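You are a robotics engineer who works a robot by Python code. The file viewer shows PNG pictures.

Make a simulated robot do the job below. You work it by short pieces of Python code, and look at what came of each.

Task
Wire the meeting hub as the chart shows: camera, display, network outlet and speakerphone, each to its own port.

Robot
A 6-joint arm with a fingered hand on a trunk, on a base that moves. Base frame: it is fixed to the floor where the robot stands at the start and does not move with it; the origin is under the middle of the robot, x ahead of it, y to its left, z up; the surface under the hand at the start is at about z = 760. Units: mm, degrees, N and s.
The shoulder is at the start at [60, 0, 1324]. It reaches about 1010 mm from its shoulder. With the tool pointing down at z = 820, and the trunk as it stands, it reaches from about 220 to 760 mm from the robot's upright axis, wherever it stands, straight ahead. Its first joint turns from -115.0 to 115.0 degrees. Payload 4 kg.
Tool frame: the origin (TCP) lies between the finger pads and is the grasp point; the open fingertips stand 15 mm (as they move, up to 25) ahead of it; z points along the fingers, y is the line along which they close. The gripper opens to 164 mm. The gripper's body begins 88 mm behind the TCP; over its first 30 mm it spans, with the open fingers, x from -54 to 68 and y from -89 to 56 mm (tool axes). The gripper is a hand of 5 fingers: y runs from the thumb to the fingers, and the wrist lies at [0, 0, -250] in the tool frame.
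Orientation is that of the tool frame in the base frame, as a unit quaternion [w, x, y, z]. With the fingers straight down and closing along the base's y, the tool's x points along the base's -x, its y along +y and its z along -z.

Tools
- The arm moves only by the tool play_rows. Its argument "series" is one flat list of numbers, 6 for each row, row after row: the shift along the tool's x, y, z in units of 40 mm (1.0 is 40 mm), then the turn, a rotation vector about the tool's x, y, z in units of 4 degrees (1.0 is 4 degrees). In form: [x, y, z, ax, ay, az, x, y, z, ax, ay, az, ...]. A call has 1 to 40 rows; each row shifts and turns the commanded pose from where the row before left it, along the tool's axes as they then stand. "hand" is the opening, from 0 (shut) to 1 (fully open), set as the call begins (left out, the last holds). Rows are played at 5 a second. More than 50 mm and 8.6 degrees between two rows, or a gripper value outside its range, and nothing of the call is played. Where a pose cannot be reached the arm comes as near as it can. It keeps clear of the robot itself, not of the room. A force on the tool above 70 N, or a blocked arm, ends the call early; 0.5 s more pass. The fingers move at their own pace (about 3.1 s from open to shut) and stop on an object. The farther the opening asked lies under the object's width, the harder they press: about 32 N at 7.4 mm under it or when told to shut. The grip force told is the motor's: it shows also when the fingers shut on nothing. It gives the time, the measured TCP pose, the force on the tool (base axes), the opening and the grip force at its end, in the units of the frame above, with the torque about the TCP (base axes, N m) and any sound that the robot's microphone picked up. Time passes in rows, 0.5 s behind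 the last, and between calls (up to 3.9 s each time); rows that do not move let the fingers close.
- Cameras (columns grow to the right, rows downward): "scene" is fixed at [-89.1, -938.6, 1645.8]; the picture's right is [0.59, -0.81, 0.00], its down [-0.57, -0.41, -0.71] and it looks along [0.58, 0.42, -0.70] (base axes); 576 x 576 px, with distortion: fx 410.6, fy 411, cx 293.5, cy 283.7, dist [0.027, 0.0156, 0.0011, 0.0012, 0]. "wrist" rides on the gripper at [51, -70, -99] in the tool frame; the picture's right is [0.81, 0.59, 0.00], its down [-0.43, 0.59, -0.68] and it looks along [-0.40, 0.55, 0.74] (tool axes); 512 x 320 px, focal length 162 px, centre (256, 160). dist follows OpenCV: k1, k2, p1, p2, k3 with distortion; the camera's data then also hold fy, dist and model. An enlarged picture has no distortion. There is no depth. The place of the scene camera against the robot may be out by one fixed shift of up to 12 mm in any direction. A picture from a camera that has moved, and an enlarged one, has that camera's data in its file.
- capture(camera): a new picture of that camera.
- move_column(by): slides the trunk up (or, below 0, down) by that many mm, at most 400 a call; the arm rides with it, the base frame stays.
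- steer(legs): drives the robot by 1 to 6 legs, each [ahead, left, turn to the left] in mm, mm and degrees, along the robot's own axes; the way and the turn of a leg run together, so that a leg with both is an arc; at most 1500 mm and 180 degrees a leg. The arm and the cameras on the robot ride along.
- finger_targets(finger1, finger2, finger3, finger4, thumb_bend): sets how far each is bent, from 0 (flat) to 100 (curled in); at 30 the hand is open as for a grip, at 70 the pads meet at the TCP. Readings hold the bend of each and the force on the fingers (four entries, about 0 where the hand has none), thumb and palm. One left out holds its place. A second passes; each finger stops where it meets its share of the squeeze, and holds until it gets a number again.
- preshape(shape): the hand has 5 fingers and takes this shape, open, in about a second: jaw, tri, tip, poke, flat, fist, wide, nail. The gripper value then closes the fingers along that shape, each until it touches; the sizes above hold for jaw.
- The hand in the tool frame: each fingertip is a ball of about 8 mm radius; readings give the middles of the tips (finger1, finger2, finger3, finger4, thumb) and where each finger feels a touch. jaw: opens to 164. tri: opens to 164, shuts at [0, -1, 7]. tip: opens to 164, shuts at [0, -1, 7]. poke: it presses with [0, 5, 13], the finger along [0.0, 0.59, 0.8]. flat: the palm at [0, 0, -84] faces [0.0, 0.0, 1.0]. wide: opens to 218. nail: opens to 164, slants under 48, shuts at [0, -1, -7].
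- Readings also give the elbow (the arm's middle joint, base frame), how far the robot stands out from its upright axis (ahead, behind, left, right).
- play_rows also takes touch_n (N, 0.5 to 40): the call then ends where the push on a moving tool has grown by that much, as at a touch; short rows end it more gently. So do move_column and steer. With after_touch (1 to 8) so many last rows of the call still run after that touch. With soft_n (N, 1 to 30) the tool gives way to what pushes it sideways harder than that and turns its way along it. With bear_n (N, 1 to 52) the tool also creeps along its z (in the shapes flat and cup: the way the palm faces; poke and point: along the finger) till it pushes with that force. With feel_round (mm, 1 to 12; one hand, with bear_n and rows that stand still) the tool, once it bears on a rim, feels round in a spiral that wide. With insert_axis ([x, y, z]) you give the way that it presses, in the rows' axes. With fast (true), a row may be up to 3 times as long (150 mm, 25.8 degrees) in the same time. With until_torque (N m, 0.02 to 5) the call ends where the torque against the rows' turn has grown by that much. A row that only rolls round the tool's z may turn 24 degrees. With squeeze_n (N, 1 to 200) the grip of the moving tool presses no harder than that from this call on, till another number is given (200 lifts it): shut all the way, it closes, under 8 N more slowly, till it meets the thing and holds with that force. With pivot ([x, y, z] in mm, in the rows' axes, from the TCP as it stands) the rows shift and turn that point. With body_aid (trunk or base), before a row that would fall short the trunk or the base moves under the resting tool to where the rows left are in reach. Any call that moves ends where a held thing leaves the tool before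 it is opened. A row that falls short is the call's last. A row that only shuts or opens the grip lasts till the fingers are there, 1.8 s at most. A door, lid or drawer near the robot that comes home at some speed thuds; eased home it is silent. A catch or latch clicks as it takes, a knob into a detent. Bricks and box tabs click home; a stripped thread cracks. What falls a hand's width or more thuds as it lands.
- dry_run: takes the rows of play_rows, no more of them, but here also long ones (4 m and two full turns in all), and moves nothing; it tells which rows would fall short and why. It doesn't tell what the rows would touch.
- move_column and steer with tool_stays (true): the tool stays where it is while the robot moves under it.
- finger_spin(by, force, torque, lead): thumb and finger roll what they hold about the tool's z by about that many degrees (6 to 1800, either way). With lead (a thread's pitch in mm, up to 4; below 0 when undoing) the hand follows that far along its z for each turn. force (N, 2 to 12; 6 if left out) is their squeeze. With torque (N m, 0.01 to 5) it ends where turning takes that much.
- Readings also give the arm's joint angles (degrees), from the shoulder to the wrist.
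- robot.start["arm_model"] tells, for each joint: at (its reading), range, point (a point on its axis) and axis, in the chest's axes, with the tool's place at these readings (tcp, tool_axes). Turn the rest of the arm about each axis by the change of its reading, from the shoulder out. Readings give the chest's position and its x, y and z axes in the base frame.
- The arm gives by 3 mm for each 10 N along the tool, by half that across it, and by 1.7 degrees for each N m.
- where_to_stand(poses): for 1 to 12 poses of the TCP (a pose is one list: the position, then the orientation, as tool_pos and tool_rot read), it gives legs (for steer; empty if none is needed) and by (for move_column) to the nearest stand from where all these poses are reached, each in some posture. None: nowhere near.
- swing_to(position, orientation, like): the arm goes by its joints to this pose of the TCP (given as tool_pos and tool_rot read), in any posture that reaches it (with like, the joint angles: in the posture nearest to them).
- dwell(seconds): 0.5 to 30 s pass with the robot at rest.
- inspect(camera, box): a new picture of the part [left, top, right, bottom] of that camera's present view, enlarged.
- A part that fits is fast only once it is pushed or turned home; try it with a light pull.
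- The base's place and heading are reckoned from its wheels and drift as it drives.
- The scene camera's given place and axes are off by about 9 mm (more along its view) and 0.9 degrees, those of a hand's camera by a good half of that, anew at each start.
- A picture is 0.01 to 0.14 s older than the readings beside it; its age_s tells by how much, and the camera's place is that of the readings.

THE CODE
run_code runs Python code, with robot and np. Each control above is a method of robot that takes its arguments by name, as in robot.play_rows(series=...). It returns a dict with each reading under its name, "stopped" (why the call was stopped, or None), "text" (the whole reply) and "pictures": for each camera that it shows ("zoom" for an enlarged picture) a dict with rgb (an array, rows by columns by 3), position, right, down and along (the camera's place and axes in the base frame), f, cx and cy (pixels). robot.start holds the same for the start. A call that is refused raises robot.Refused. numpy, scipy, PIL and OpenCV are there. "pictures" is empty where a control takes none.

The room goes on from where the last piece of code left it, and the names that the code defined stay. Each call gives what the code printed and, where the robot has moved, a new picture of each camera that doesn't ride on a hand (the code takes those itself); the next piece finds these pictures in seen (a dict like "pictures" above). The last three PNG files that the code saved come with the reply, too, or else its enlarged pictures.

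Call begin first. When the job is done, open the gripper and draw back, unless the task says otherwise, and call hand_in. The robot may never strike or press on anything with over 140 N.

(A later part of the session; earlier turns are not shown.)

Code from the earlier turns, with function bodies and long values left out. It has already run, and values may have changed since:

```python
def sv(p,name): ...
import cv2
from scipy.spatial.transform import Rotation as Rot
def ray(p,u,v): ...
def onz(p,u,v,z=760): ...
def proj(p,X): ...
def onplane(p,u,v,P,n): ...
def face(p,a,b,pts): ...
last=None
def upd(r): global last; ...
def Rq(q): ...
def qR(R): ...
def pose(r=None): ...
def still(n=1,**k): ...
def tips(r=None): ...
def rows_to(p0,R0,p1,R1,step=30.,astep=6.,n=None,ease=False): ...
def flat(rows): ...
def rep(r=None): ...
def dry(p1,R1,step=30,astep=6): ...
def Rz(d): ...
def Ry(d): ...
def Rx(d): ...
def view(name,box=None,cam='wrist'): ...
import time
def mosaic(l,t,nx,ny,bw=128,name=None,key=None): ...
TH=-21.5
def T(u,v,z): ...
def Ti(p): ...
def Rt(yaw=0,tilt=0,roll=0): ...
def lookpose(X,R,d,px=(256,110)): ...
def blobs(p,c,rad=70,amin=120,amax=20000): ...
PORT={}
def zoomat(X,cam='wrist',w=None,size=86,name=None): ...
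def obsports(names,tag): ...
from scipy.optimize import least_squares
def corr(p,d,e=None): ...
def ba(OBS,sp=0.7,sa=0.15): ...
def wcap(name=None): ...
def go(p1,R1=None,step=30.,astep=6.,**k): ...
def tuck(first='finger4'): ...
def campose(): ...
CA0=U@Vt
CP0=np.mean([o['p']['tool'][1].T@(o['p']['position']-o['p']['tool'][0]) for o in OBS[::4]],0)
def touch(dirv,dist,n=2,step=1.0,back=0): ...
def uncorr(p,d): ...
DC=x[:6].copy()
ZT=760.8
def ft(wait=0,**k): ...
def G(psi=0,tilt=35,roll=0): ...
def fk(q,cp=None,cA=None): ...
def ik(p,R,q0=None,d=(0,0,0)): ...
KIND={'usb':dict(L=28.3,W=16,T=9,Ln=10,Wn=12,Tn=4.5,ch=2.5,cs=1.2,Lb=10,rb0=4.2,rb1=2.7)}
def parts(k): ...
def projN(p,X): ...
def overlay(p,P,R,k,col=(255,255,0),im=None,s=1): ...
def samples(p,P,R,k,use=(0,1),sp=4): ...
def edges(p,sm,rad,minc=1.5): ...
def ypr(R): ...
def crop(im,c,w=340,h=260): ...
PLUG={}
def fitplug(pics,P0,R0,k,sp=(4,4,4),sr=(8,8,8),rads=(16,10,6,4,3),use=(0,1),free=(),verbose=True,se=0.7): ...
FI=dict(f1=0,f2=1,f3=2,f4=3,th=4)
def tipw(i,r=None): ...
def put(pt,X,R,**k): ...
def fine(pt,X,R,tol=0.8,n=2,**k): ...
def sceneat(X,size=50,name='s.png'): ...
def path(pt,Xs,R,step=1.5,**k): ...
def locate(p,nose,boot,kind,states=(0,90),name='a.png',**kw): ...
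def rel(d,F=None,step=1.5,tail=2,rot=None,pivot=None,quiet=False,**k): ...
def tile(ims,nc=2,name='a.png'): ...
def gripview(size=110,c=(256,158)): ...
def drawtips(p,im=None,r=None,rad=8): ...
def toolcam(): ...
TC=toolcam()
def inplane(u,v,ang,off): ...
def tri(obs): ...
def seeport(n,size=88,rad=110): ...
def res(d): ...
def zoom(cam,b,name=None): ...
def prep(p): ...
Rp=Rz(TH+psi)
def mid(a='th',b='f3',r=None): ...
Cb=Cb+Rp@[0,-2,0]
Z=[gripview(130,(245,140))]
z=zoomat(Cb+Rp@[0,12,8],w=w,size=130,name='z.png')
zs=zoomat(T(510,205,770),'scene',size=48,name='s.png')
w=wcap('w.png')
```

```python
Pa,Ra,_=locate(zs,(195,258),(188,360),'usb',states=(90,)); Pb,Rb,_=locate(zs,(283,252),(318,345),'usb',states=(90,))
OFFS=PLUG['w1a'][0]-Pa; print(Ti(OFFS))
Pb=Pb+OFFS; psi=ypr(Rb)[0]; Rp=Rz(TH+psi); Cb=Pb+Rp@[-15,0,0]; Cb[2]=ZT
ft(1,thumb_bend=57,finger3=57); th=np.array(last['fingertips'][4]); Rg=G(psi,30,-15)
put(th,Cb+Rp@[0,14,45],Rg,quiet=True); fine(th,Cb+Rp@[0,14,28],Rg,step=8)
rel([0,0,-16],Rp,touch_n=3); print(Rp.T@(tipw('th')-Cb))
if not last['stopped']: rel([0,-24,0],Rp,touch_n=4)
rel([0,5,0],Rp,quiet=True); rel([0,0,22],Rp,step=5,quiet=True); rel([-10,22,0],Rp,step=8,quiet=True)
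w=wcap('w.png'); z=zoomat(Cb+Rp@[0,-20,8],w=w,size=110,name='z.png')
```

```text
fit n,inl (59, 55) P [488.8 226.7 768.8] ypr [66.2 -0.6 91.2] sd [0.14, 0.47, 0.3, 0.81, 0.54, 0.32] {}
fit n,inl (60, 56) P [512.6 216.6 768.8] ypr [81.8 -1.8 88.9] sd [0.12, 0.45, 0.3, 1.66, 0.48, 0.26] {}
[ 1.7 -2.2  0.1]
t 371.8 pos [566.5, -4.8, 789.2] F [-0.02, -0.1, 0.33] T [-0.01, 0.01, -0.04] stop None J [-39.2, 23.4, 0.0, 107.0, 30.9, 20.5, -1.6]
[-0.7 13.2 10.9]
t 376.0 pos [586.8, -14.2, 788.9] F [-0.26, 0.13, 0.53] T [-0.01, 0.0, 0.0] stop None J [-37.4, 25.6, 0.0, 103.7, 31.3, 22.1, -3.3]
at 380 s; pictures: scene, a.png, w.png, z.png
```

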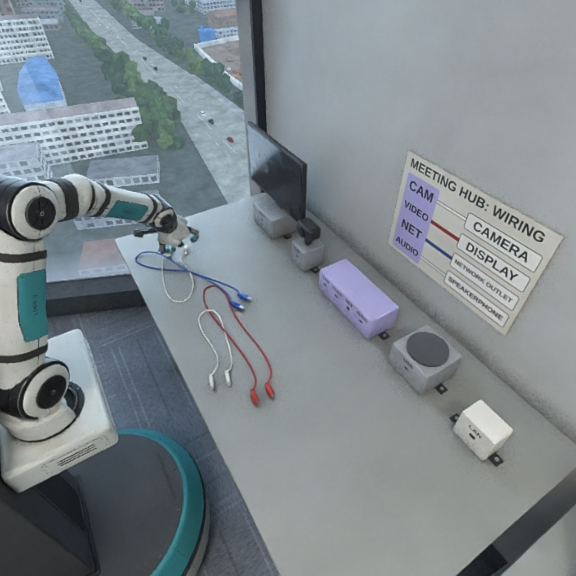

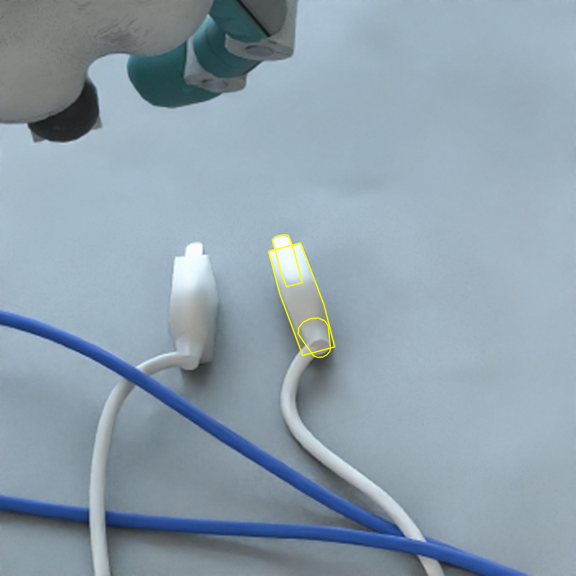

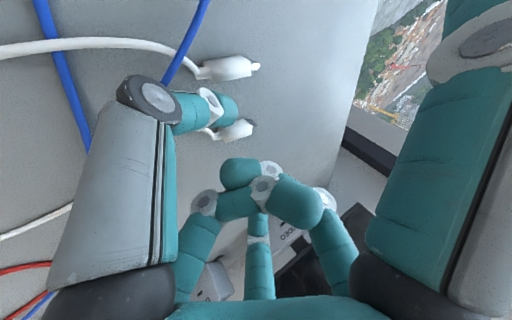

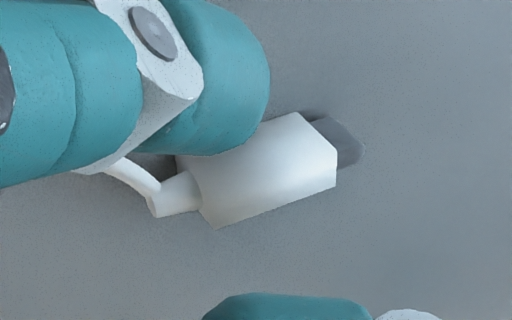

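```python
P,R,roll=locate(z,(360,148),(152,207),'usb',states=(90,)); PLUG['w1b']=(P,R)
psi=ypr(R)[0]; Rp=Rz(TH+psi); Cb=P+Rp@[-16,0,0]; Cb[2]=ZT
ft(1.5,thumb_bend=64,finger3=64); tips()
M0=np.array([-3.7,-1.2,7.]); Rg=G(psi,35)
put(M0,Cb+[0,0,45],Rg,quiet=True); fine(M0,Cb+[0,0,30],Rg,step=8)
p,Rm=pose(); h=(p+Rm@M0)[2]-ZT
rel([0,0,10.5-h],touch_n=2.5); print(Rp.T@(tipw('th')-Cb),Rp.T@(tipw('f3')-Cb))
Z=[gripview(130,(245,145))]
ft(1.0,thumb_bend=73,finger3=73); print(last['text'])
Z.append(gripview(130,(245,145))); tile([drawtips(z) for z in Z])
```

```text
fit n,inl (79, 73) P [538.3 208.6 768.8] ypr [65.4  0.6 92.4] sd [0.28, 0.08, 0.27, 0.72, 0.79, 0.6] {}
w 99.3 F 0.0 bend [0.0, 90.0, 64.0, 100.0, 65.0] 
   tips [[112.4, -36.2, -11.3], [-8.6, -13.5, -27.7], [-11.9, 16.1, 7.1], [21.0, 6.6, -52.1], [-0.5, -19.4, 5.9]] ff [0.1, 0.0, 0.1, 0.0, 0.0, 0.1]
t 390.8 pos [564.7, -15.9, 778.4] F [0.1, -0.62, 0.42] T [0.01, -0.03, 0.01] stop None J [-36.0, 24.4, 0.0, 108.1, 46.6, 22.8, 2.0]
[-4.  17.8  8.9] [ -3.2 -19.5   8.9]
time_s: 393.0
tool_pos: [563.4, -15.5, 780.4]
tool_rot: [-0.064, 0.815, 0.494, 0.294]
ft_force: [-0.9, 0.8, 2.7]
mean force: [-0.8, 0.54, 2.8]
wrist_torque: [-0.03, -0.02, -0.04]
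grip_width: 103.6
gripper_force: 11.4
shape: fingers
bend: [0.0, 90.0, 63.0, 100.0, 75.0]
finger forces: [0.0, 0.0, 12.6, 0.0, 10.0, 0.0]
fingertips: [[112.4, -36.2, -11.3], [-8.7, -11.5, -28.0], [-6.7, 18.1, 11.7], [21.0, 7.4, -53.4], [-0.6, 1.0, 0.1]]
touch: [-, -, [-6.9, 12.6, 10.5], -, [-3.2, 3.7, 7.2]]
joint angles: [-36.0, 24.3, 0.0, 108.1, 46.5, 22.7, 2.0]
elbow: [144.8, -194.0, 1228.9]
trunk travel left (down, up): [-452.0, 538.0]
robot x, y, heading: [-87.3, -220.6, -21.9]
stands out: [572.0, 331.0, 535.0, 317.0]
chest position: [-85.0, -213.1, 925.5]
chest axes: [[0.9279, -0.3728, -0.0009], [0.3728, 0.9279, -0.0018], [0.0015, 0.0013, 1.0]]
at 393 s; pictures: scene, a.png
```

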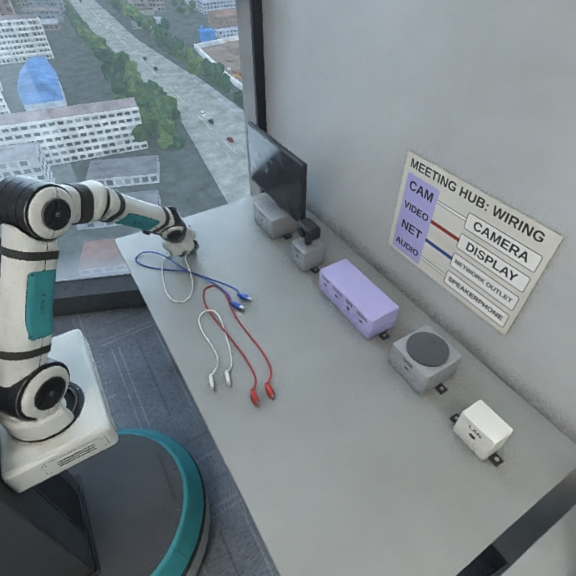

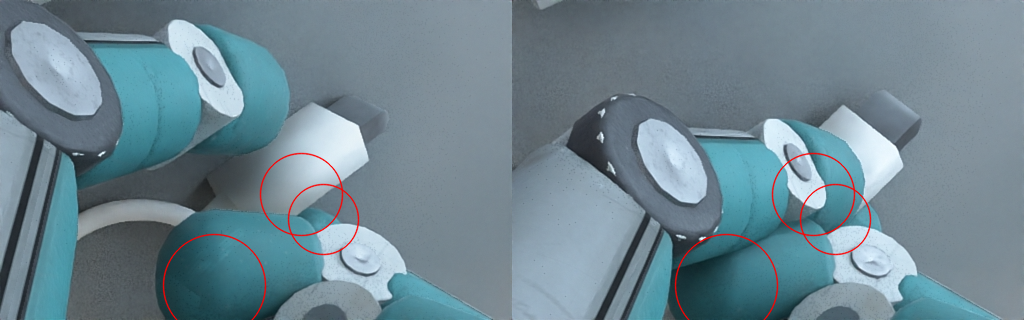

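```python
g=gripview(86,(266,142))
def search(p,P0,R0,k,n=60,sp=2.5,sr=(20,10,15),seed=0,keep=5,use=(0,1),**kw):
    rng=np.random.default_rng(seed); c=[]
    for i in range(n):
        P=P0+(rng.normal(size=3)*sp if i else 0); R=R0@Rot.from_rotvec(np.radians(rng.normal(size=3)*sr*(i>0))).as_matrix()
        try:
            P,R,_=fitplug([p],P,R,k,sp=(3,3,3),sr=(12,12,12),rads=(14,7,4),verbose=False,**kw); c.append((fitplug.q[1],fitplug.q[0],P,R))
        except Exception as e: pass
    c.sort(key=lambda x:-x[0]); return c[:keep]
t=time.time()
cs=search(g,P+Rp@[0,-8,0],R,KIND['usb'],n=30,sr=(15,8,12),keep=4); print(time.time()-t)
for c in cs: print(c[:2],Ti(c[2]),ypr(c[3]))
tile([g['rgb']]+[overlay(g,c[2],c[3],KIND['usb']) for c in cs[:3]])
```

```text
4.278283596038818
(45, 57) [545.3 209.9 771.8] [85.8 -9.  60.5]
(37, 48) [542.3 209.3 772.7] [ 79.6  -4.7 132.1]
(25, 32) [545.7 202.5 770.1] [ 76.9  -1.1 114.3]
(23, 30) [542.3 202.3 769.5] [86.4 -6.6 99.3]
at 393 s; pictures: a.png
```

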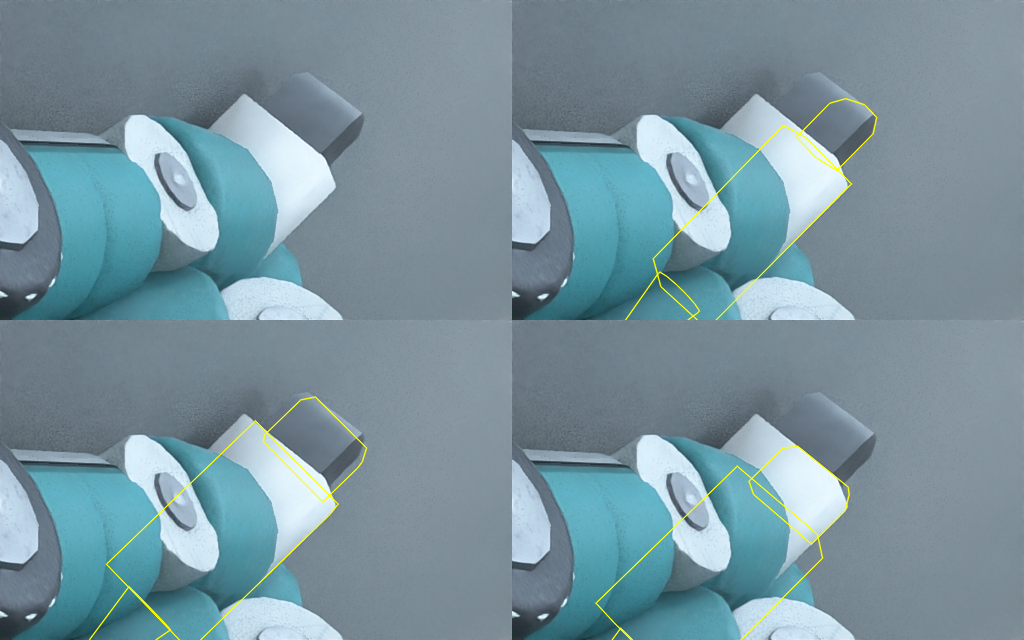

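```python
def pnp(p,pts,P0,R0,sp=5,sr=25):
    def res(x):
        R=R0@Rot.from_rotvec(np.radians(x[3:])).as_matrix()
        return np.concatenate([proj(p,P0+x[:3]+R@np.array(m))-uv for m,uv in pts]+[x[:3]/sp,x[3:]/sr])
    s=least_squares(res,np.zeros(6)); x=s.x; return P0+x[:3],R0@Rot.from_rotvec(np.radians(x[3:])).as_matrix()
# on edge (roll 90): plug +y is up, plug -z is left
P1,R1=pnp(g,[((0,-8,-4.5),(245,94)),((0,8,-4.5),(320,152)),((0,8,4.5),(335,188)),((9,-5,-1.25),(306,73)),((9,5,-1.25),(360,111)),((-14,8,4.5),(273,250))],cs[1][2],cs[1][3])
print(Ti(P1),ypr(R1))
P1,R1,_=fitplug([g],P1,R1,KIND['usb'],rads=(7,5,4,3))
tile([overlay(g,P1,R1,KIND['usb']),drawtips(g)])
def intool(P,R,pic):
    q=uncorr(pic,DC); A=np.array([q['right'],q['down'],q['along']]).T; Rt_=A@CA0.T; t=q['position']-Rt_@CP0
    return Rt_.T@(P-t),Rt_.T@R
Ph,Rh=intool(P1,R1,g); print(Ph,Rh.T.round(2).tolist())
for i in (2,4): print(Rh.T@(np.array(last['fingertips'][i])-Ph))
```

```text
[544.7 210.7 768.7] [ 79.9  -2.8 105.6]
fit n,inl (82, 77) P [540.9 209.8 772.5] ypr [ 78.7  -2.5 109.3] sd [0.27, 0.08, 0.27, 0.67, 1.79, 0.69] {}
[11.   6.9 16.7] [[0.85, 0.04, 0.52], [0.43, 0.5, -0.75], [-0.29, 0.86, 0.41]]
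[-17.2   1.7  12.8]
[-18.8   4.5  -8.5]
at 393 s; pictures: a.png
```

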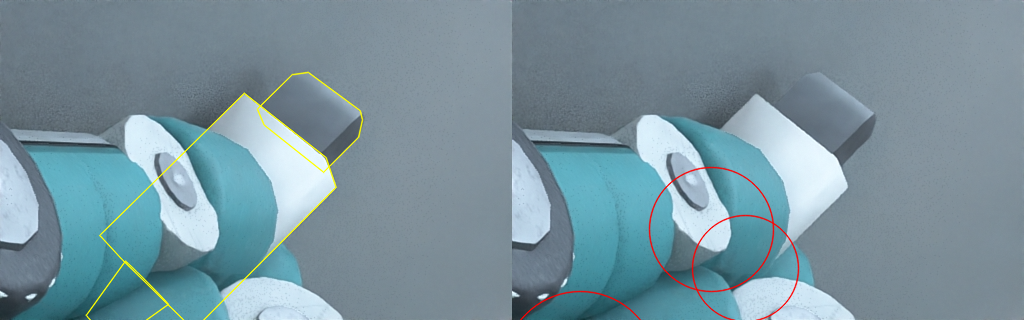

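```python
def camtool(pic):
    q=uncorr(pic,DC); A=np.array([q['right'],q['down'],q['along']]).T; Rt_=A@CA0.T; return q['position']-Rt_@CP0,Rt_
def inhand(Ph,Rh,kind,pair=('th','f3'),rads=(10,7,5,3),sr=6,pic=None,verbose=True):
    k=KIND[kind]; g=pic
    if g is None:
        c=proj(TC,Ph+Rh@[-3,0,0]); g=gripview(86,(int(round(c[0])),int(round(c[1]))))
    t,Rt_=camtool(g); P,R,_=fitplug([g],t+Rt_@Ph,Rt_@Rh,k,sp=(2,2,2),sr=(sr,sr,sr),rads=rads,verbose=False)
    im=overlay(g,P,R,k); Ph2,Rh2=intool(P,R,g)
    tp=[Rh2.T@(np.array(last['fingertips'][FI[f]])-Ph2) for f in pair]
    if verbose: print('inhand',fitplug.q,Ph2,'change',np.degrees(Rot.from_matrix(Rh.T@Rh2).as_rotvec()),'tips',tp,'ff',last['finger forces'])
    return Ph2,Rh2,im
rel([0,0,12],step=2); tips()
Ph,Rh,im1=inhand(Ph,Rh,'usb')
rel([0,0,40],step=5); tips()
Ph,Rh,im2=inhand(Ph,Rh,'usb'); tile([im1,im2]); print(Rh.T.round(2).tolist())
sceneat(pose()[0]+[0,-30,-30],90)
```

```text
t 394.7 pos [565.6, -14.3, 790.2] F [-0.29, 0.25, -0.01] T [0.02, -0.01, 0.01] stop None J [-36.1, 23.5, 0.0, 107.5, 44.1, 23.8, 4.7]
w 103.6 F 8.1 bend [0.0, 90.0, 63.0, 100.0, 75.0] 
   tips [[112.4, -36.2, -11.3], [-9.2, -12.1, -29.5], [-8.0, 17.7, 10.5], [21.0, 7.4, -53.4], [-0.6, 1.0, 0.1]] ff [0.0, 0.0, 8.5, 0.1, 8.4, 0.0]
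inhand (82, 78) [10.6  7.4 17.1] change [ 0.9 -1.8  0.6] tips [array([-18.9,   4.8,  -8.7]), array([-18.5,   2.5,  12.1])] ff [0.0, 0.0, 8.5, 0.1, 8.4, 0.0]
t 396.8 pos [565.4, -14.1, 829.4] F [-0.05, 0.19, -0.22] T [-0.01, -0.02, -0.01] stop None J [-36.0, 19.8, 0.0, 106.3, 37.4, 27.6, 12.1]
w 103.6 F 8.6 bend [0.0, 90.0, 63.0, 100.0, 75.0] 
   tips [[112.4, -36.2, -11.3], [-9.2, -12.1, -29.5], [-8.0, 17.7, 10.5], [21.0, 7.4, -53.4], [-0.6, 1.0, 0.1]] ff [0.0, 0.0, 8.5, 0.1, 8.4, 0.0]
inhand (89, 84) [10.7  7.5 17.1] change [-0.8  0.6  0.8] tips [array([-18.8,   5.1,  -8.9]), array([-18.6,   2.5,  12. ])] ff [0.0, 0.0, 8.5, 0.1, 8.4, 0.0]
[[0.86, 0.07, 0.51], [0.41, 0.5, -0.76], [-0.31, 0.86, 0.4]]
at 397 s; pictures: scene, a.png, s.png
```

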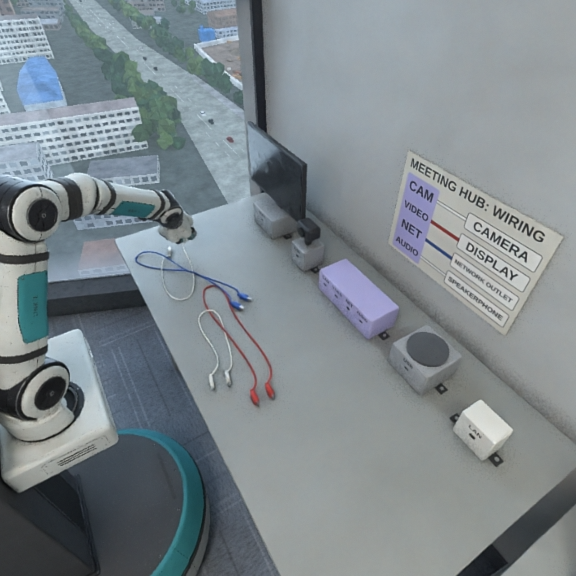

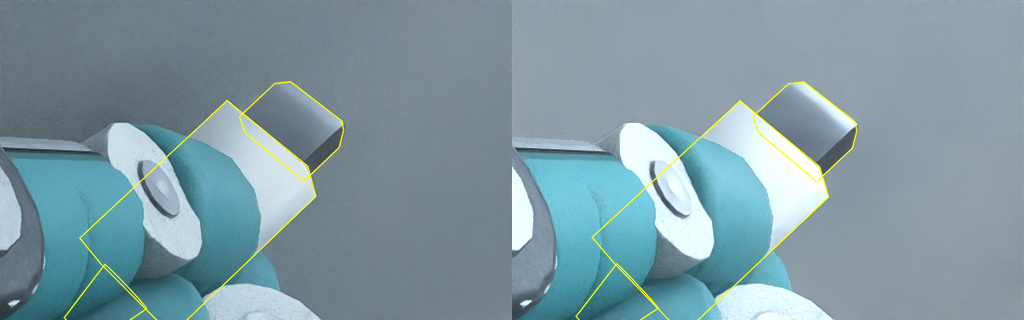

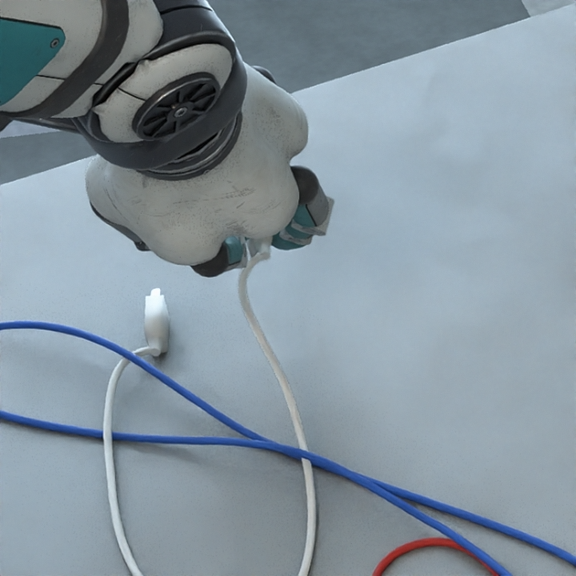

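```python
print('75',inplane(219,146,270,10),inplane(252,145,270,10),'65',inplane(198,129,270,10),inplane(235,125,270,10),'f2 90',inplane(322,199,54,10),inplane(271,171,54,10))
ANG=[-18,54,126,198,270]
BT=np.array([0,30,60,65,75,90,100]); PIPm=np.array([(86,-57),(76,-49),(61,-42),(53,-41),(38,-41),(33,-42),(29,-43)]); DIPm=np.array([(106,-33),(87,-18.5),(40.5,-17.5),(33,-16),(16,-19),(7,-23),(-4,-38)])
def handpts(r=None):
    r=r or last; out={}
    for i,a in enumerate(ANG):
        e=np.array([np.cos(np.radians(a)),np.sin(np.radians(a)),0]); b=r['bend'][i]; nm=['f1','f2','f3','f4','th'][i]
        f=lambda M:e*np.interp(b,BT,M[:,0])+[0,0,np.interp(b,BT,M[:,1])]
        out[nm+'tip']=(np.array(r['fingertips'][i]),9); out[nm+'dip']=(f(DIPm),11); out[nm+'pip']=(f(PIPm),12); out[nm+'mcp']=(e*48+[0,0,-95],18)
    out['cam']=(CP0+[5,-7,-8],22); out['palm']=(np.array([0,0,-125.]),55); out['wrist']=(np.array([0,0,-250.]),60)
    return out
THF=-0.25
def portframe(side='R'): return Rz(TH+THF)@(Rx(180) if side=='R' else np.eye(3))
def toolfor(n,Ph,Rh,gap=0,side='R',d=(0,0,0)):
    R=portframe(side)@Rh.T; return PORT[n]+Rz(TH+THF)@(np.array([-gap,0,0.])+d)-R@Ph,R
def clearance(n,Ph,Rh,side='R'):
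    p,R=toolfor(n,Ph,Rh,0,side)
    for k,(q,rad) in handpts().items():
        X=Ti(p+R@q)-Ti(PORT[n]); print(f'{k:6s} front {X[0]+rad:6.1f}  lat {X[1]:7.1f}  up {X[2]:6.1f}  above table {X[2]+45-rad:6.1f}')
    print('tool z',Ti(R[:,2]*100),'ik',ik(p,R,[10,40,0,90,60,50,30]))
clearance('CAM',Ph,Rh)
```

```text
75 (np.float64(40.2), np.float64(-41.7)) (np.float64(18.3), np.float64(-18.1)) 65 (np.float64(50.8), np.float64(-42.4)) (np.float64(33.6), np.float64(-16.2)) f2 90 (np.float64(36.2), np.float64(-41.1)) (np.float64(5.7), np.float64(-27.1))
f1tip  front   78.3  lat   -41.9  up   80.7  above table  116.7
f1dip  front   59.5  lat   -55.3  up   82.8  above table  116.8
f1pip  front   32.3  lat   -68.8  up   81.0  above table  114.0
f1mcp  front  -11.2  lat   -88.6  up   74.8  above table  101.8
f2tip  front  -33.3  lat   -17.4  up   29.3  above table   65.3
f2dip  front  -15.3  lat   -26.9  up   15.5  above table   49.5
f2pip  front   -9.5  lat   -58.2  up    9.7  above table   42.7
f2mcp  front  -22.2  lat  -108.2  up   23.0  above table   50.0
f3tip  front   -9.6  lat    -2.4  up  -12.0  above table   24.0
f3dip  front  -32.0  lat   -23.3  up  -15.2  above table   18.8
f3pip  front  -52.7  lat   -45.4  up  -23.1  above table    9.9
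f3mcp  front  -70.5  lat   -84.8  up    5.4  above table   32.4
f4tip  front  -18.4  lat   -57.9  up   31.4  above table   67.4
f4dip  front  -23.6  lat   -35.9  up   25.2  above table   59.2
f4pip  front  -52.8  lat   -21.6  up   26.2  above table   59.2
f4mcp  front  -89.3  lat   -50.8  up   46.3  above table   73.3
thtip  front   -9.8  lat    -5.0  up    8.9  above table   44.9
thdip  front  -18.4  lat   -11.3  up   31.3  above table   65.3
thpip  front  -30.2  lat   -17.0  up   59.1  above table   92.1
thmcp  front  -52.7  lat   -53.1  up   89.2  above table  116.2
cam    front   -8.9  lat   -70.6  up  135.4  above table  158.4
palm   front  -27.6  lat   -99.9  up   59.7  above table   49.7
wrist  front  -86.7  lat  -195.0  up  109.3  above table   94.3
tool z [ 51.3  76.1 -39.7] ik (array([16.3, 48.4,  0. , 79.2, 80.5, 62.7, 38.5]), np.float64(7.74286558860565e-06))
at 397 s; pictures: none, as the robot has not moved
```

```python
def plugpose(X,psi,roll,Ph,Rh,pitch=0):
    R=Rz(TH+psi)@Ry(pitch)@Rx(roll)@Rh.T; return np.array(X)-R@Ph,R
p,R=plugpose(T(610,40,840),35,140,Ph,Rh); print(ik(p,R))
go(p,R,step=12,astep=3)
Ph,Rh,im1=inhand(Ph,Rh,'usb')
if not last['stopped']:
    p,R=plugpose(T(700,-120,850),5,170,Ph,Rh); print(ik(p,R)); go(p,R,step=12,astep=3)
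Ph,Rh,im2=inhand(Ph,Rh,'usb'); tile([im1,im2])
zoom('scene',[130,190,370,430],'s.png')
```

```text
(array([-14.8,  17.2,   0. , 108.1,  48. ,  41.1,  37.2]), np.float64(8.686500528143556e-06))
t 400.6 pos [562.5, -188.2, 851.6] F [-0.2, 0.0, 0.6] T [0.02, 0.03, -0.03] stop None J [-14.8, 16.5, 0.0, 108.5, 48.0, 41.1, 37.3]
   err [-1.2 -0.1  0.8] [ 0.2 -0.2  0. ]
inhand (87, 72) [10.6  7.7 16.6] change [ 1.6 -0.3  0.7] tips [array([-18.5,   4.7,  -8.9]), array([-18.2,   2.6,  12.1])] ff [0.1, 0.0, 8.6, 0.0, 8.5, 0.1]
(array([  7.4,  25. ,   0. , 105.4,  76. ,  52.4,  33.8]), np.float64(1.1783702250002199e-05))
t 404.1 pos [589.4, -365.2, 860.2] F [1.0, -0.1, -0.7] T [-0.01, -0.02, -0.05] stop None J [7.5, 24.9, 0.0, 105.3, 75.7, 52.7, 34.0]
   err [ 0.2  0.4 -0.4] [-0.1  0.1  0.1]
inhand (85, 71) [10.8  7.6 15.8] change [ 0.7 -2.1 -0.1] tips [array([-18. ,   5.1,  -7.1]), array([-17.5,   2. ,  13.2])] ff [0.1, 0.0, 8.7, 0.0, 8.4, 0.0]
at 404 s; pictures: scene, a.png, s.png
```

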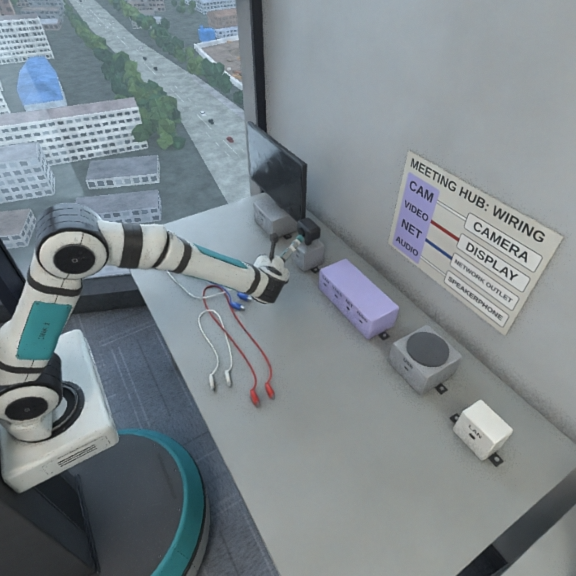

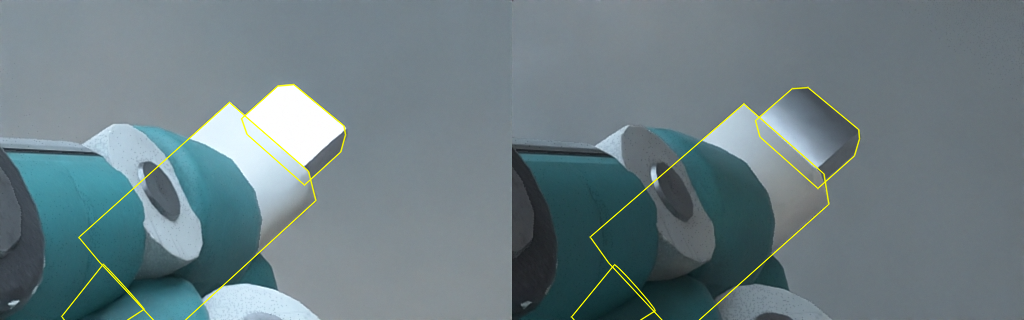

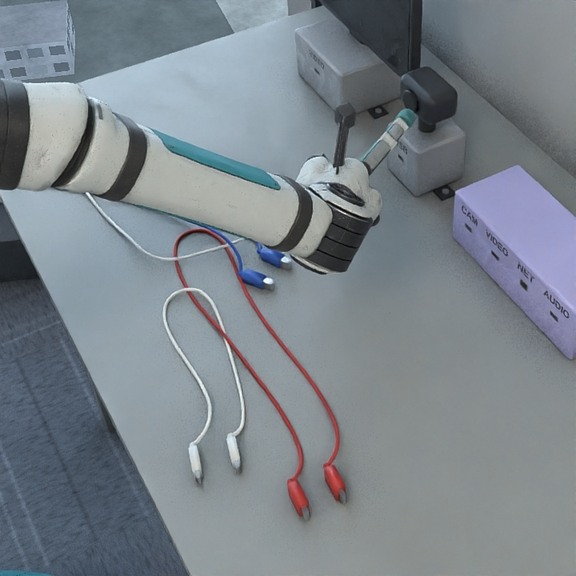

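```python
CPT=TC['position']
def fixdepth(Ph,Rh,pair=('th','f3')):
    m=mid(*pair); d=(Ph-CPT)/np.linalg.norm(Ph-CPT); s=((m-Ph)@Rh[:,2])/(d@Rh[:,2]); return Ph+d*s
p,R=toolfor('CAM',fixdepth(Ph,Rh),Rh,75,d=(0,0,20)); go(p,R,step=10,astep=3)
p,R=toolfor('CAM',fixdepth(Ph,Rh),Rh,35); go(p,R,step=4,astep=3,touch_n=6,tail=3)
Ph,Rh,im1=inhand(Ph,Rh,'usb'); w=wcap('w.png'); p_,uv,im,w=seeport('CAM'); tile([im1,im]); sceneat(PORT['CAM']+T(-60,-50,0),110)
```

```text
t 407.4 pos [586.4, -470.7, 835.3] F [0.5, -0.4, -0.8] T [0.03, 0.03, -0.03] stop None J [18.2, 35.4, 0.0, 98.2, 82.4, 62.1, 28.5]
   err [ 1.  -0.4 -2.1] [ 0.   0.3 -0.2]
t 410.4 pos [623.0, -484.9, 818.0] F [0.12, -0.08, -0.04] T [0.0, -0.01, 0.03] stop None J [17.0, 41.9, 0.0, 89.7, 82.1, 61.5, 30.8]
   err [0.6 0.4 0.2] [ 0.   0.3 -0.2]
inhand (78, 74) [10.4  8.4 16.8] change [-0.   0.7  1. ] tips [array([-18. ,   5.9,  -8.6]), array([-19.1,   1.8,  12.5])] ff [0.1, 0.0, 8.8, 0.0, 8.6, 0.0]
at 410 s; pictures: scene, w.png, a.png, s.png
```

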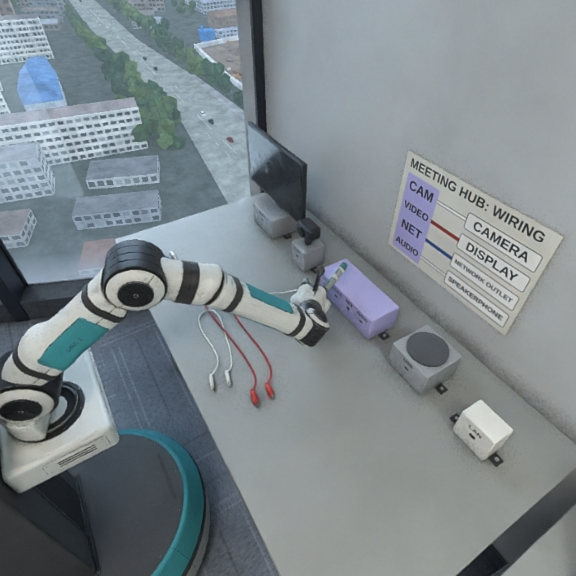

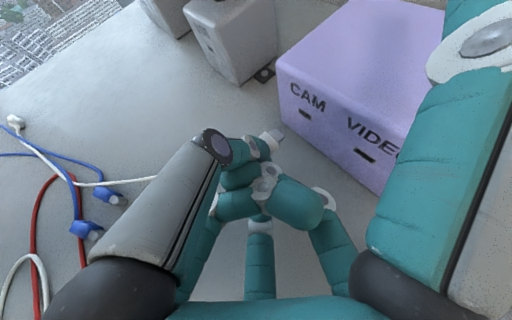

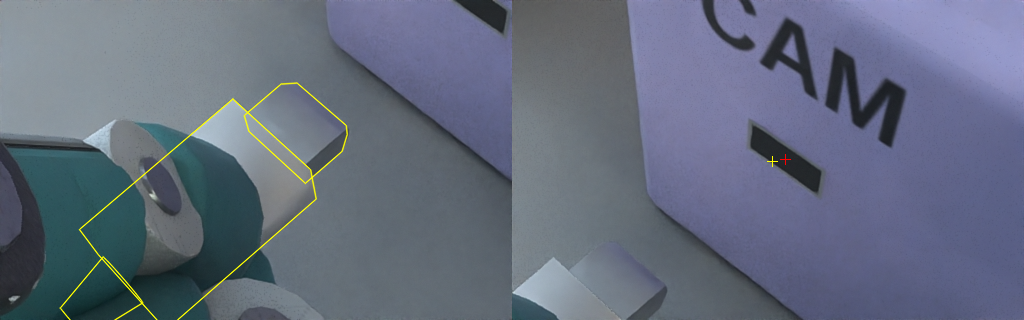

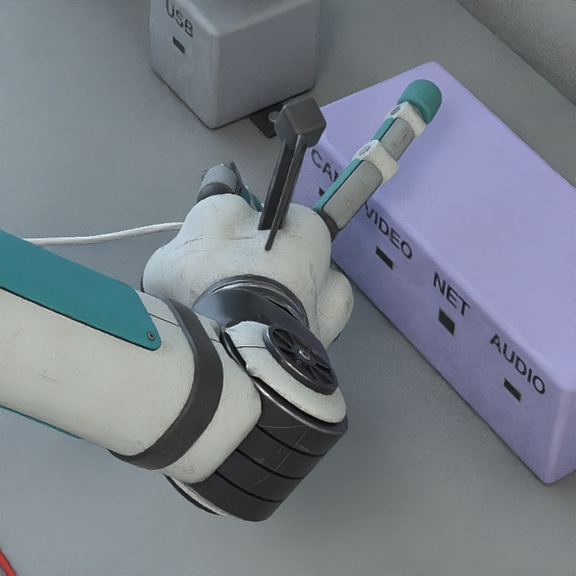

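```python
def measure(n,kind,side='R',pair=('th','f3'),size=86,rads=(8,6,4,3),port=True):
    global Ph,Rh
    k=KIND[kind]; w=wcap(); t,Rt_=camtool(w)
    c1=proj(w,t+Rt_@(Ph+Rh@[-6,0,0])); c2=proj(w,PORT[n]); c=(c1+c2)/2
    size=int(max(size,(abs(c1-c2)[1]+30)*1.6))
    g=gripview(size,(int(round(c[0])),int(round(c[1]))))
    Ph,Rh,im=inhand(Ph,Rh,kind,pair,rads=rads,sr=3,pic=g)
    t,Rt_=camtool(g); Pf=fixdepth(Ph,Rh,pair); nose=t+Rt_@(Pf+Rh@[k['Ln'],0,0]); Rw=Rt_@Rh
    pc=proj(g,PORT[n]); b=blobs(g,pc,rad=45,amin=150) if port else []
    if b:
        Xp=onz(g,*b[0][1],PORT[n][2]); cv2.drawMarker(im,tuple(int(x) for x in b[0][1]),(255,0,0),0,10)
    else: Xp=PORT[n]
    off=Rz(-TH-THF)@(nose-Xp); ang=np.degrees(Rot.from_matrix(Rz(-TH-THF)@Rw@portframe(side).T@Rz(TH+THF)).as_rotvec())
    print('port seen',bool(b),Ti(Xp)-Ti(PORT[n]),'| nose-port',off,'| rot err (roll,pitch,yaw)',ang)
    return off,ang,im,Pf+Rh@[k['Ln'],0,0]
PF=Rz(TH+THF)
def adjust(off,ang,nosept,gapto,**k):
    rot=PF@Rot.from_rotvec(np.radians(-ang)).as_matrix()@PF.T
    rel([-gapto-off[0],-off[1],-off[2]],PF,rot=rot,pivot=nosept,step=2,tail=3,**k)
off,ang,im,npt=measure('CAM','usb')
adjust(off,ang,npt,12,touch_n=5)
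off,ang,im2,npt=measure('CAM','usb')
tile([im,im2])
```

```text
inhand (68, 66) [10.5  8.4 16.7] change [-0.1 -0.1 -0.2] tips [array([-18.1,   5.8,  -8.4]), array([-19.1,   1.7,  12.6])] ff [0.1, 0.0, 8.8, 0.0, 8.6, 0.0]
port seen True [ 1.6 -1.3  0. ] | nose-port [-28.6   1.9   1.9] | rot err (roll,pitch,yaw) [-0.2 -0.4 -1. ]
t 413.0 pos [637.9, -492.5, 817.5] F [0.25, 0.37, -0.34] T [-0.05, -0.02, 0.01] stop None J [17.0, 44.9, 0.0, 84.7, 80.8, 62.8, 33.0]
inhand (72, 67) [10.5  8.4 16.7] change [-1.   0.1  0.2] tips [array([-18.1,   6. ,  -8.4]), array([-19.1,   1.5,  12.7])] ff [0.0, 0.0, 8.8, 0.0, 8.6, 0.0]
port seen True [-0.2 -1.9  0. ] | nose-port [-11.6  -0.    1.2] | rot err (roll,pitch,yaw) [-0.8 -0.6 -0.3]
at 413 s; pictures: scene, a.png
```

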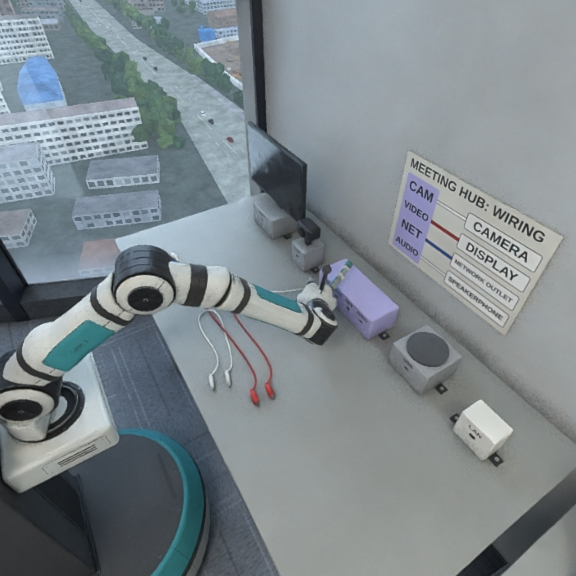

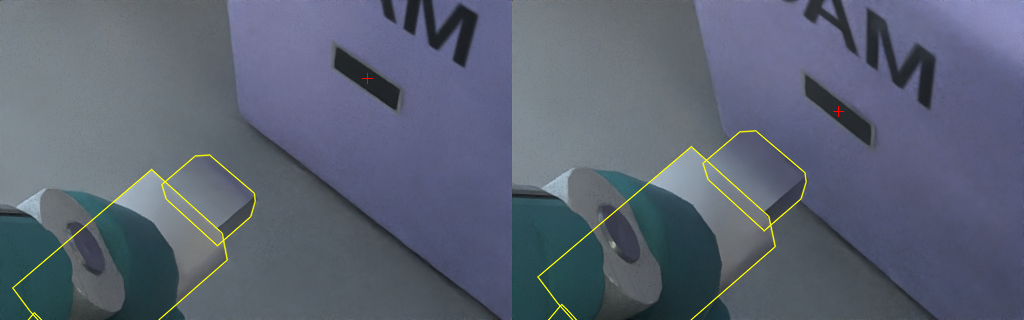

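```python
adjust(off+[0,0,0.3],ang*0.5,npt,3,touch_n=4)
off,ang,im,npt=measure('CAM','usb')
p_start=pose()[0]
rel([8,-off[1],0],PF,step=0.5,touch_n=4); print('moved',PF.T@(pose()[0]-p_start)); tips()
off,ang,im2,npt=measure('CAM','usb',port=False)
tile([im,im2])
```

```text
t 414.8 pos [645.1, -497.5, 817.2] F [-0.1, 0.56, -0.37] T [0.03, 0.01, -0.02] stop None J [16.8, 46.6, 0.0, 81.7, 79.8, 63.4, 34.8]
inhand (76, 69) [10.4  8.6 17.1] change [ 1.1  0.  -0.1] tips [array([-18.2,   6.1,  -8.9]), array([-19.2,   2. ,  12.2])] ff [0.1, 0.0, 8.8, 0.0, 8.6, 0.0]
port seen True [-0.3 -1.4  0. ] | nose-port [-2.2  0.7 -1.7] | rot err (roll,pitch,yaw) [ 0.5 -0.3  0.4]
t 417.5 pos [647.9, -499.2, 814.2] F [0.7, 0.6, -0.8] T [0.0, 0.0, 0.01] stop stopped in row 11: the force on the tool changed by as much as was asked; the commanded pose now lies on the row's line, as far along as the tool got J [16.7, 47.2, 0.0, 80.7, 79.6, 63.5, 35.3]
moved [ 3.2 -0.5 -3. ]
w 104.5 F 0.0 bend [0.0, 90.0, 66.0, 100.0, 81.0] 
   tips [[112.4, -36.2, -11.3], [-9.8, -12.0, -28.8], [-6.7, 10.4, 10.2], [20.4, 7.1, -53.1], [0.2, 5.6, -1.0]] ff [0.0, 0.0, 0.0, 0.1, 0.0, 0.1]
inhand (27, 20) [10.1  8.7 17.3] change [ 0.5  1.2 -0.2] tips [array([-17.9,   8.4,  -7.1]), array([-17.8,  -0. ,   4. ])] ff [0.0, 0.0, 0.0, 0.1, 0.0, 0.1]
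port seen False [0. 0. 0.] | nose-port [ 1.3 -3.8  1.3] | rot err (roll,pitch,yaw) [ 1.1 -1.5  0.5]
at 418 s; pictures: scene, a.png
```

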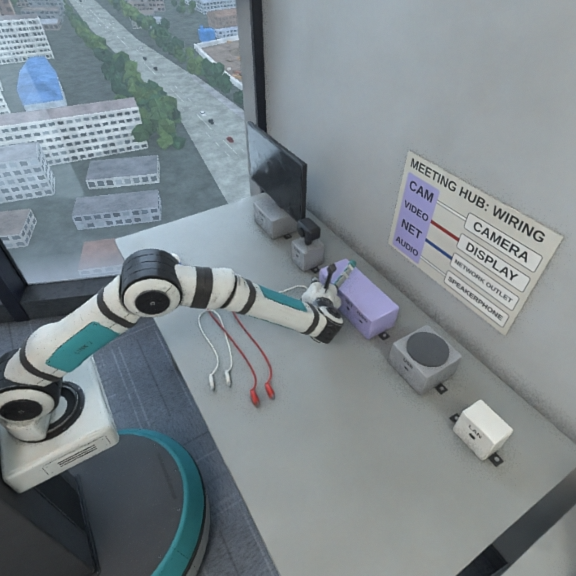

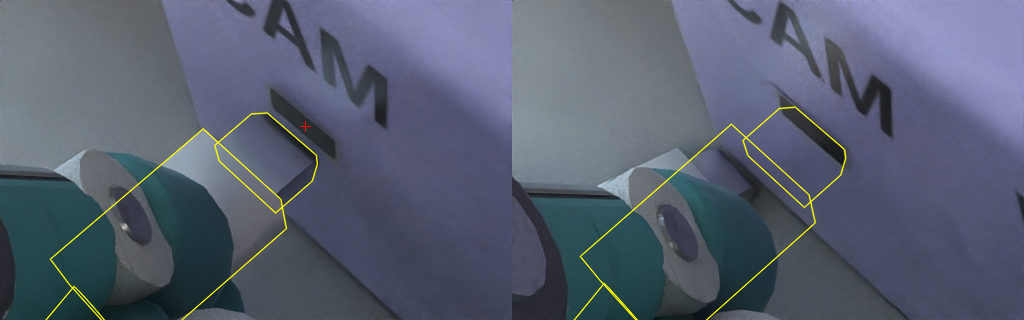

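```python
rel([-15,0,25],PF,step=4,quiet=True); rel([-60,0,50],PF,step=10,quiet=True)
go(T(620,-330,930),G(0,35,0),step=15,astep=4)
zs=zoom('scene',[130,190,370,430],'s.png')
ft(1.5,thumb_bend=55,finger3=55)
w=wcap('w.png')
```

```text
t 425.8 pos [455.8, -532.6, 930.6] F [0.6, 0.3, 0.2] T [-0.02, -0.02, 0.03] stop None J [12.8, 1.4, 0.0, 114.3, 14.7, 30.9, 48.6]
   err [-0.1  1.7  0.6] [ 0.3 -0.1 -0.3]
at 429 s; pictures: scene, s.png, w.png
```

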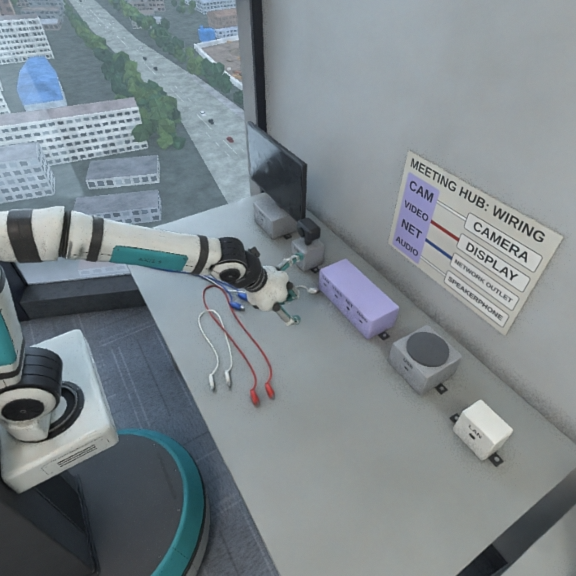

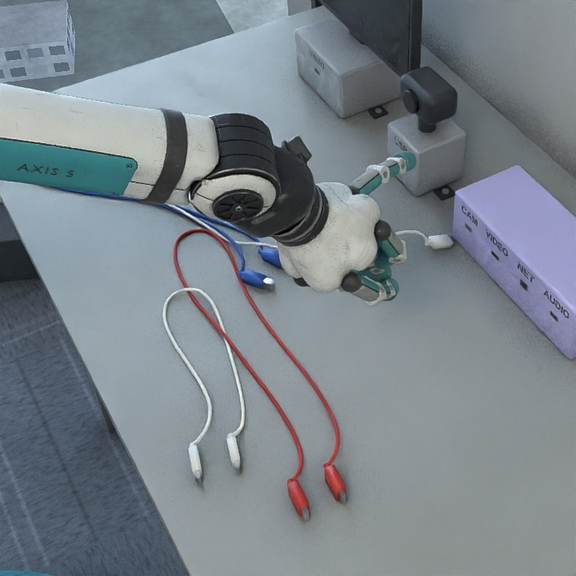

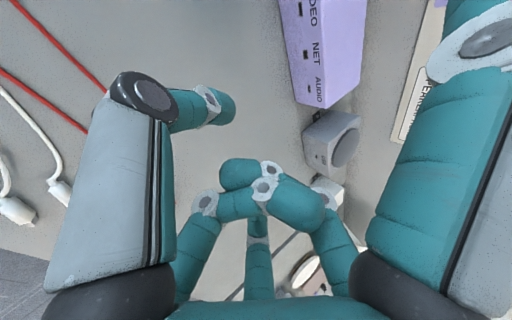

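```python
go(T(600,-430,960),G(0,10,0),quiet=True)
zs=zoom('scene',[120,200,340,420],'s.png')
ft(1,thumb_bend=30,finger3=35); ft(5,finger2=35); ft(6,finger4=30); tips()
ft(8,finger2=100,thumb_bend=0); tips(); ft(8,finger4=100); tips()
ft(7,finger1=76,finger3=55); ft(2,finger1=76); tips()
w=wcap('w.png')
```

```text
w 109.8 F 0.0 bend [0.0, 35.0, 35.0, 30.0, 29.0] 
   tips [[112.4, -36.2, -11.3], [47.4, 64.3, 7.1], [-46.7, 64.0, 5.9], [-84.6, -27.6, 6.3], [-0.9, -90.0, 6.6]] ff [0.0, 0.0, 0.0, 0.1, 0.1, 0.0]
w 123.6 F 0.1 bend [0.0, 100.0, 35.0, 30.0, 0.0] 
   tips [[112.4, -36.2, -11.3], [-11.9, -17.6, -46.5], [-46.7, 64.0, 5.9], [-84.6, -27.6, 6.3], [0.5, -117.6, -13.5]] ff [0.0, 0.0, 0.0, 0.1, 0.1, 0.0]
w 123.6 F 0.0 bend [0.0, 100.0, 35.0, 90.0, 0.0] 
   tips [[112.4, -36.2, -11.3], [-12.3, -19.0, -52.4], [-46.7, 64.0, 5.9], [15.7, 4.3, -27.4], [0.5, -117.6, -13.5]] ff [0.0, 0.1, 0.0, 0.0, 0.0, 0.1]
w 104.2 F 0.0 bend [75.0, 100.0, 55.0, 90.0, 0.0] 
   tips [[-1.4, 0.1, -1.0], [-12.3, -19.0, -52.4], [-23.8, 31.6, 7.1], [15.4, 4.4, -28.1], [0.5, -117.6, -13.5]] ff [0.0, 0.0, 0.0, 0.1, 0.0, 0.0]
at 475 s; pictures: scene, s.png, w.png
```

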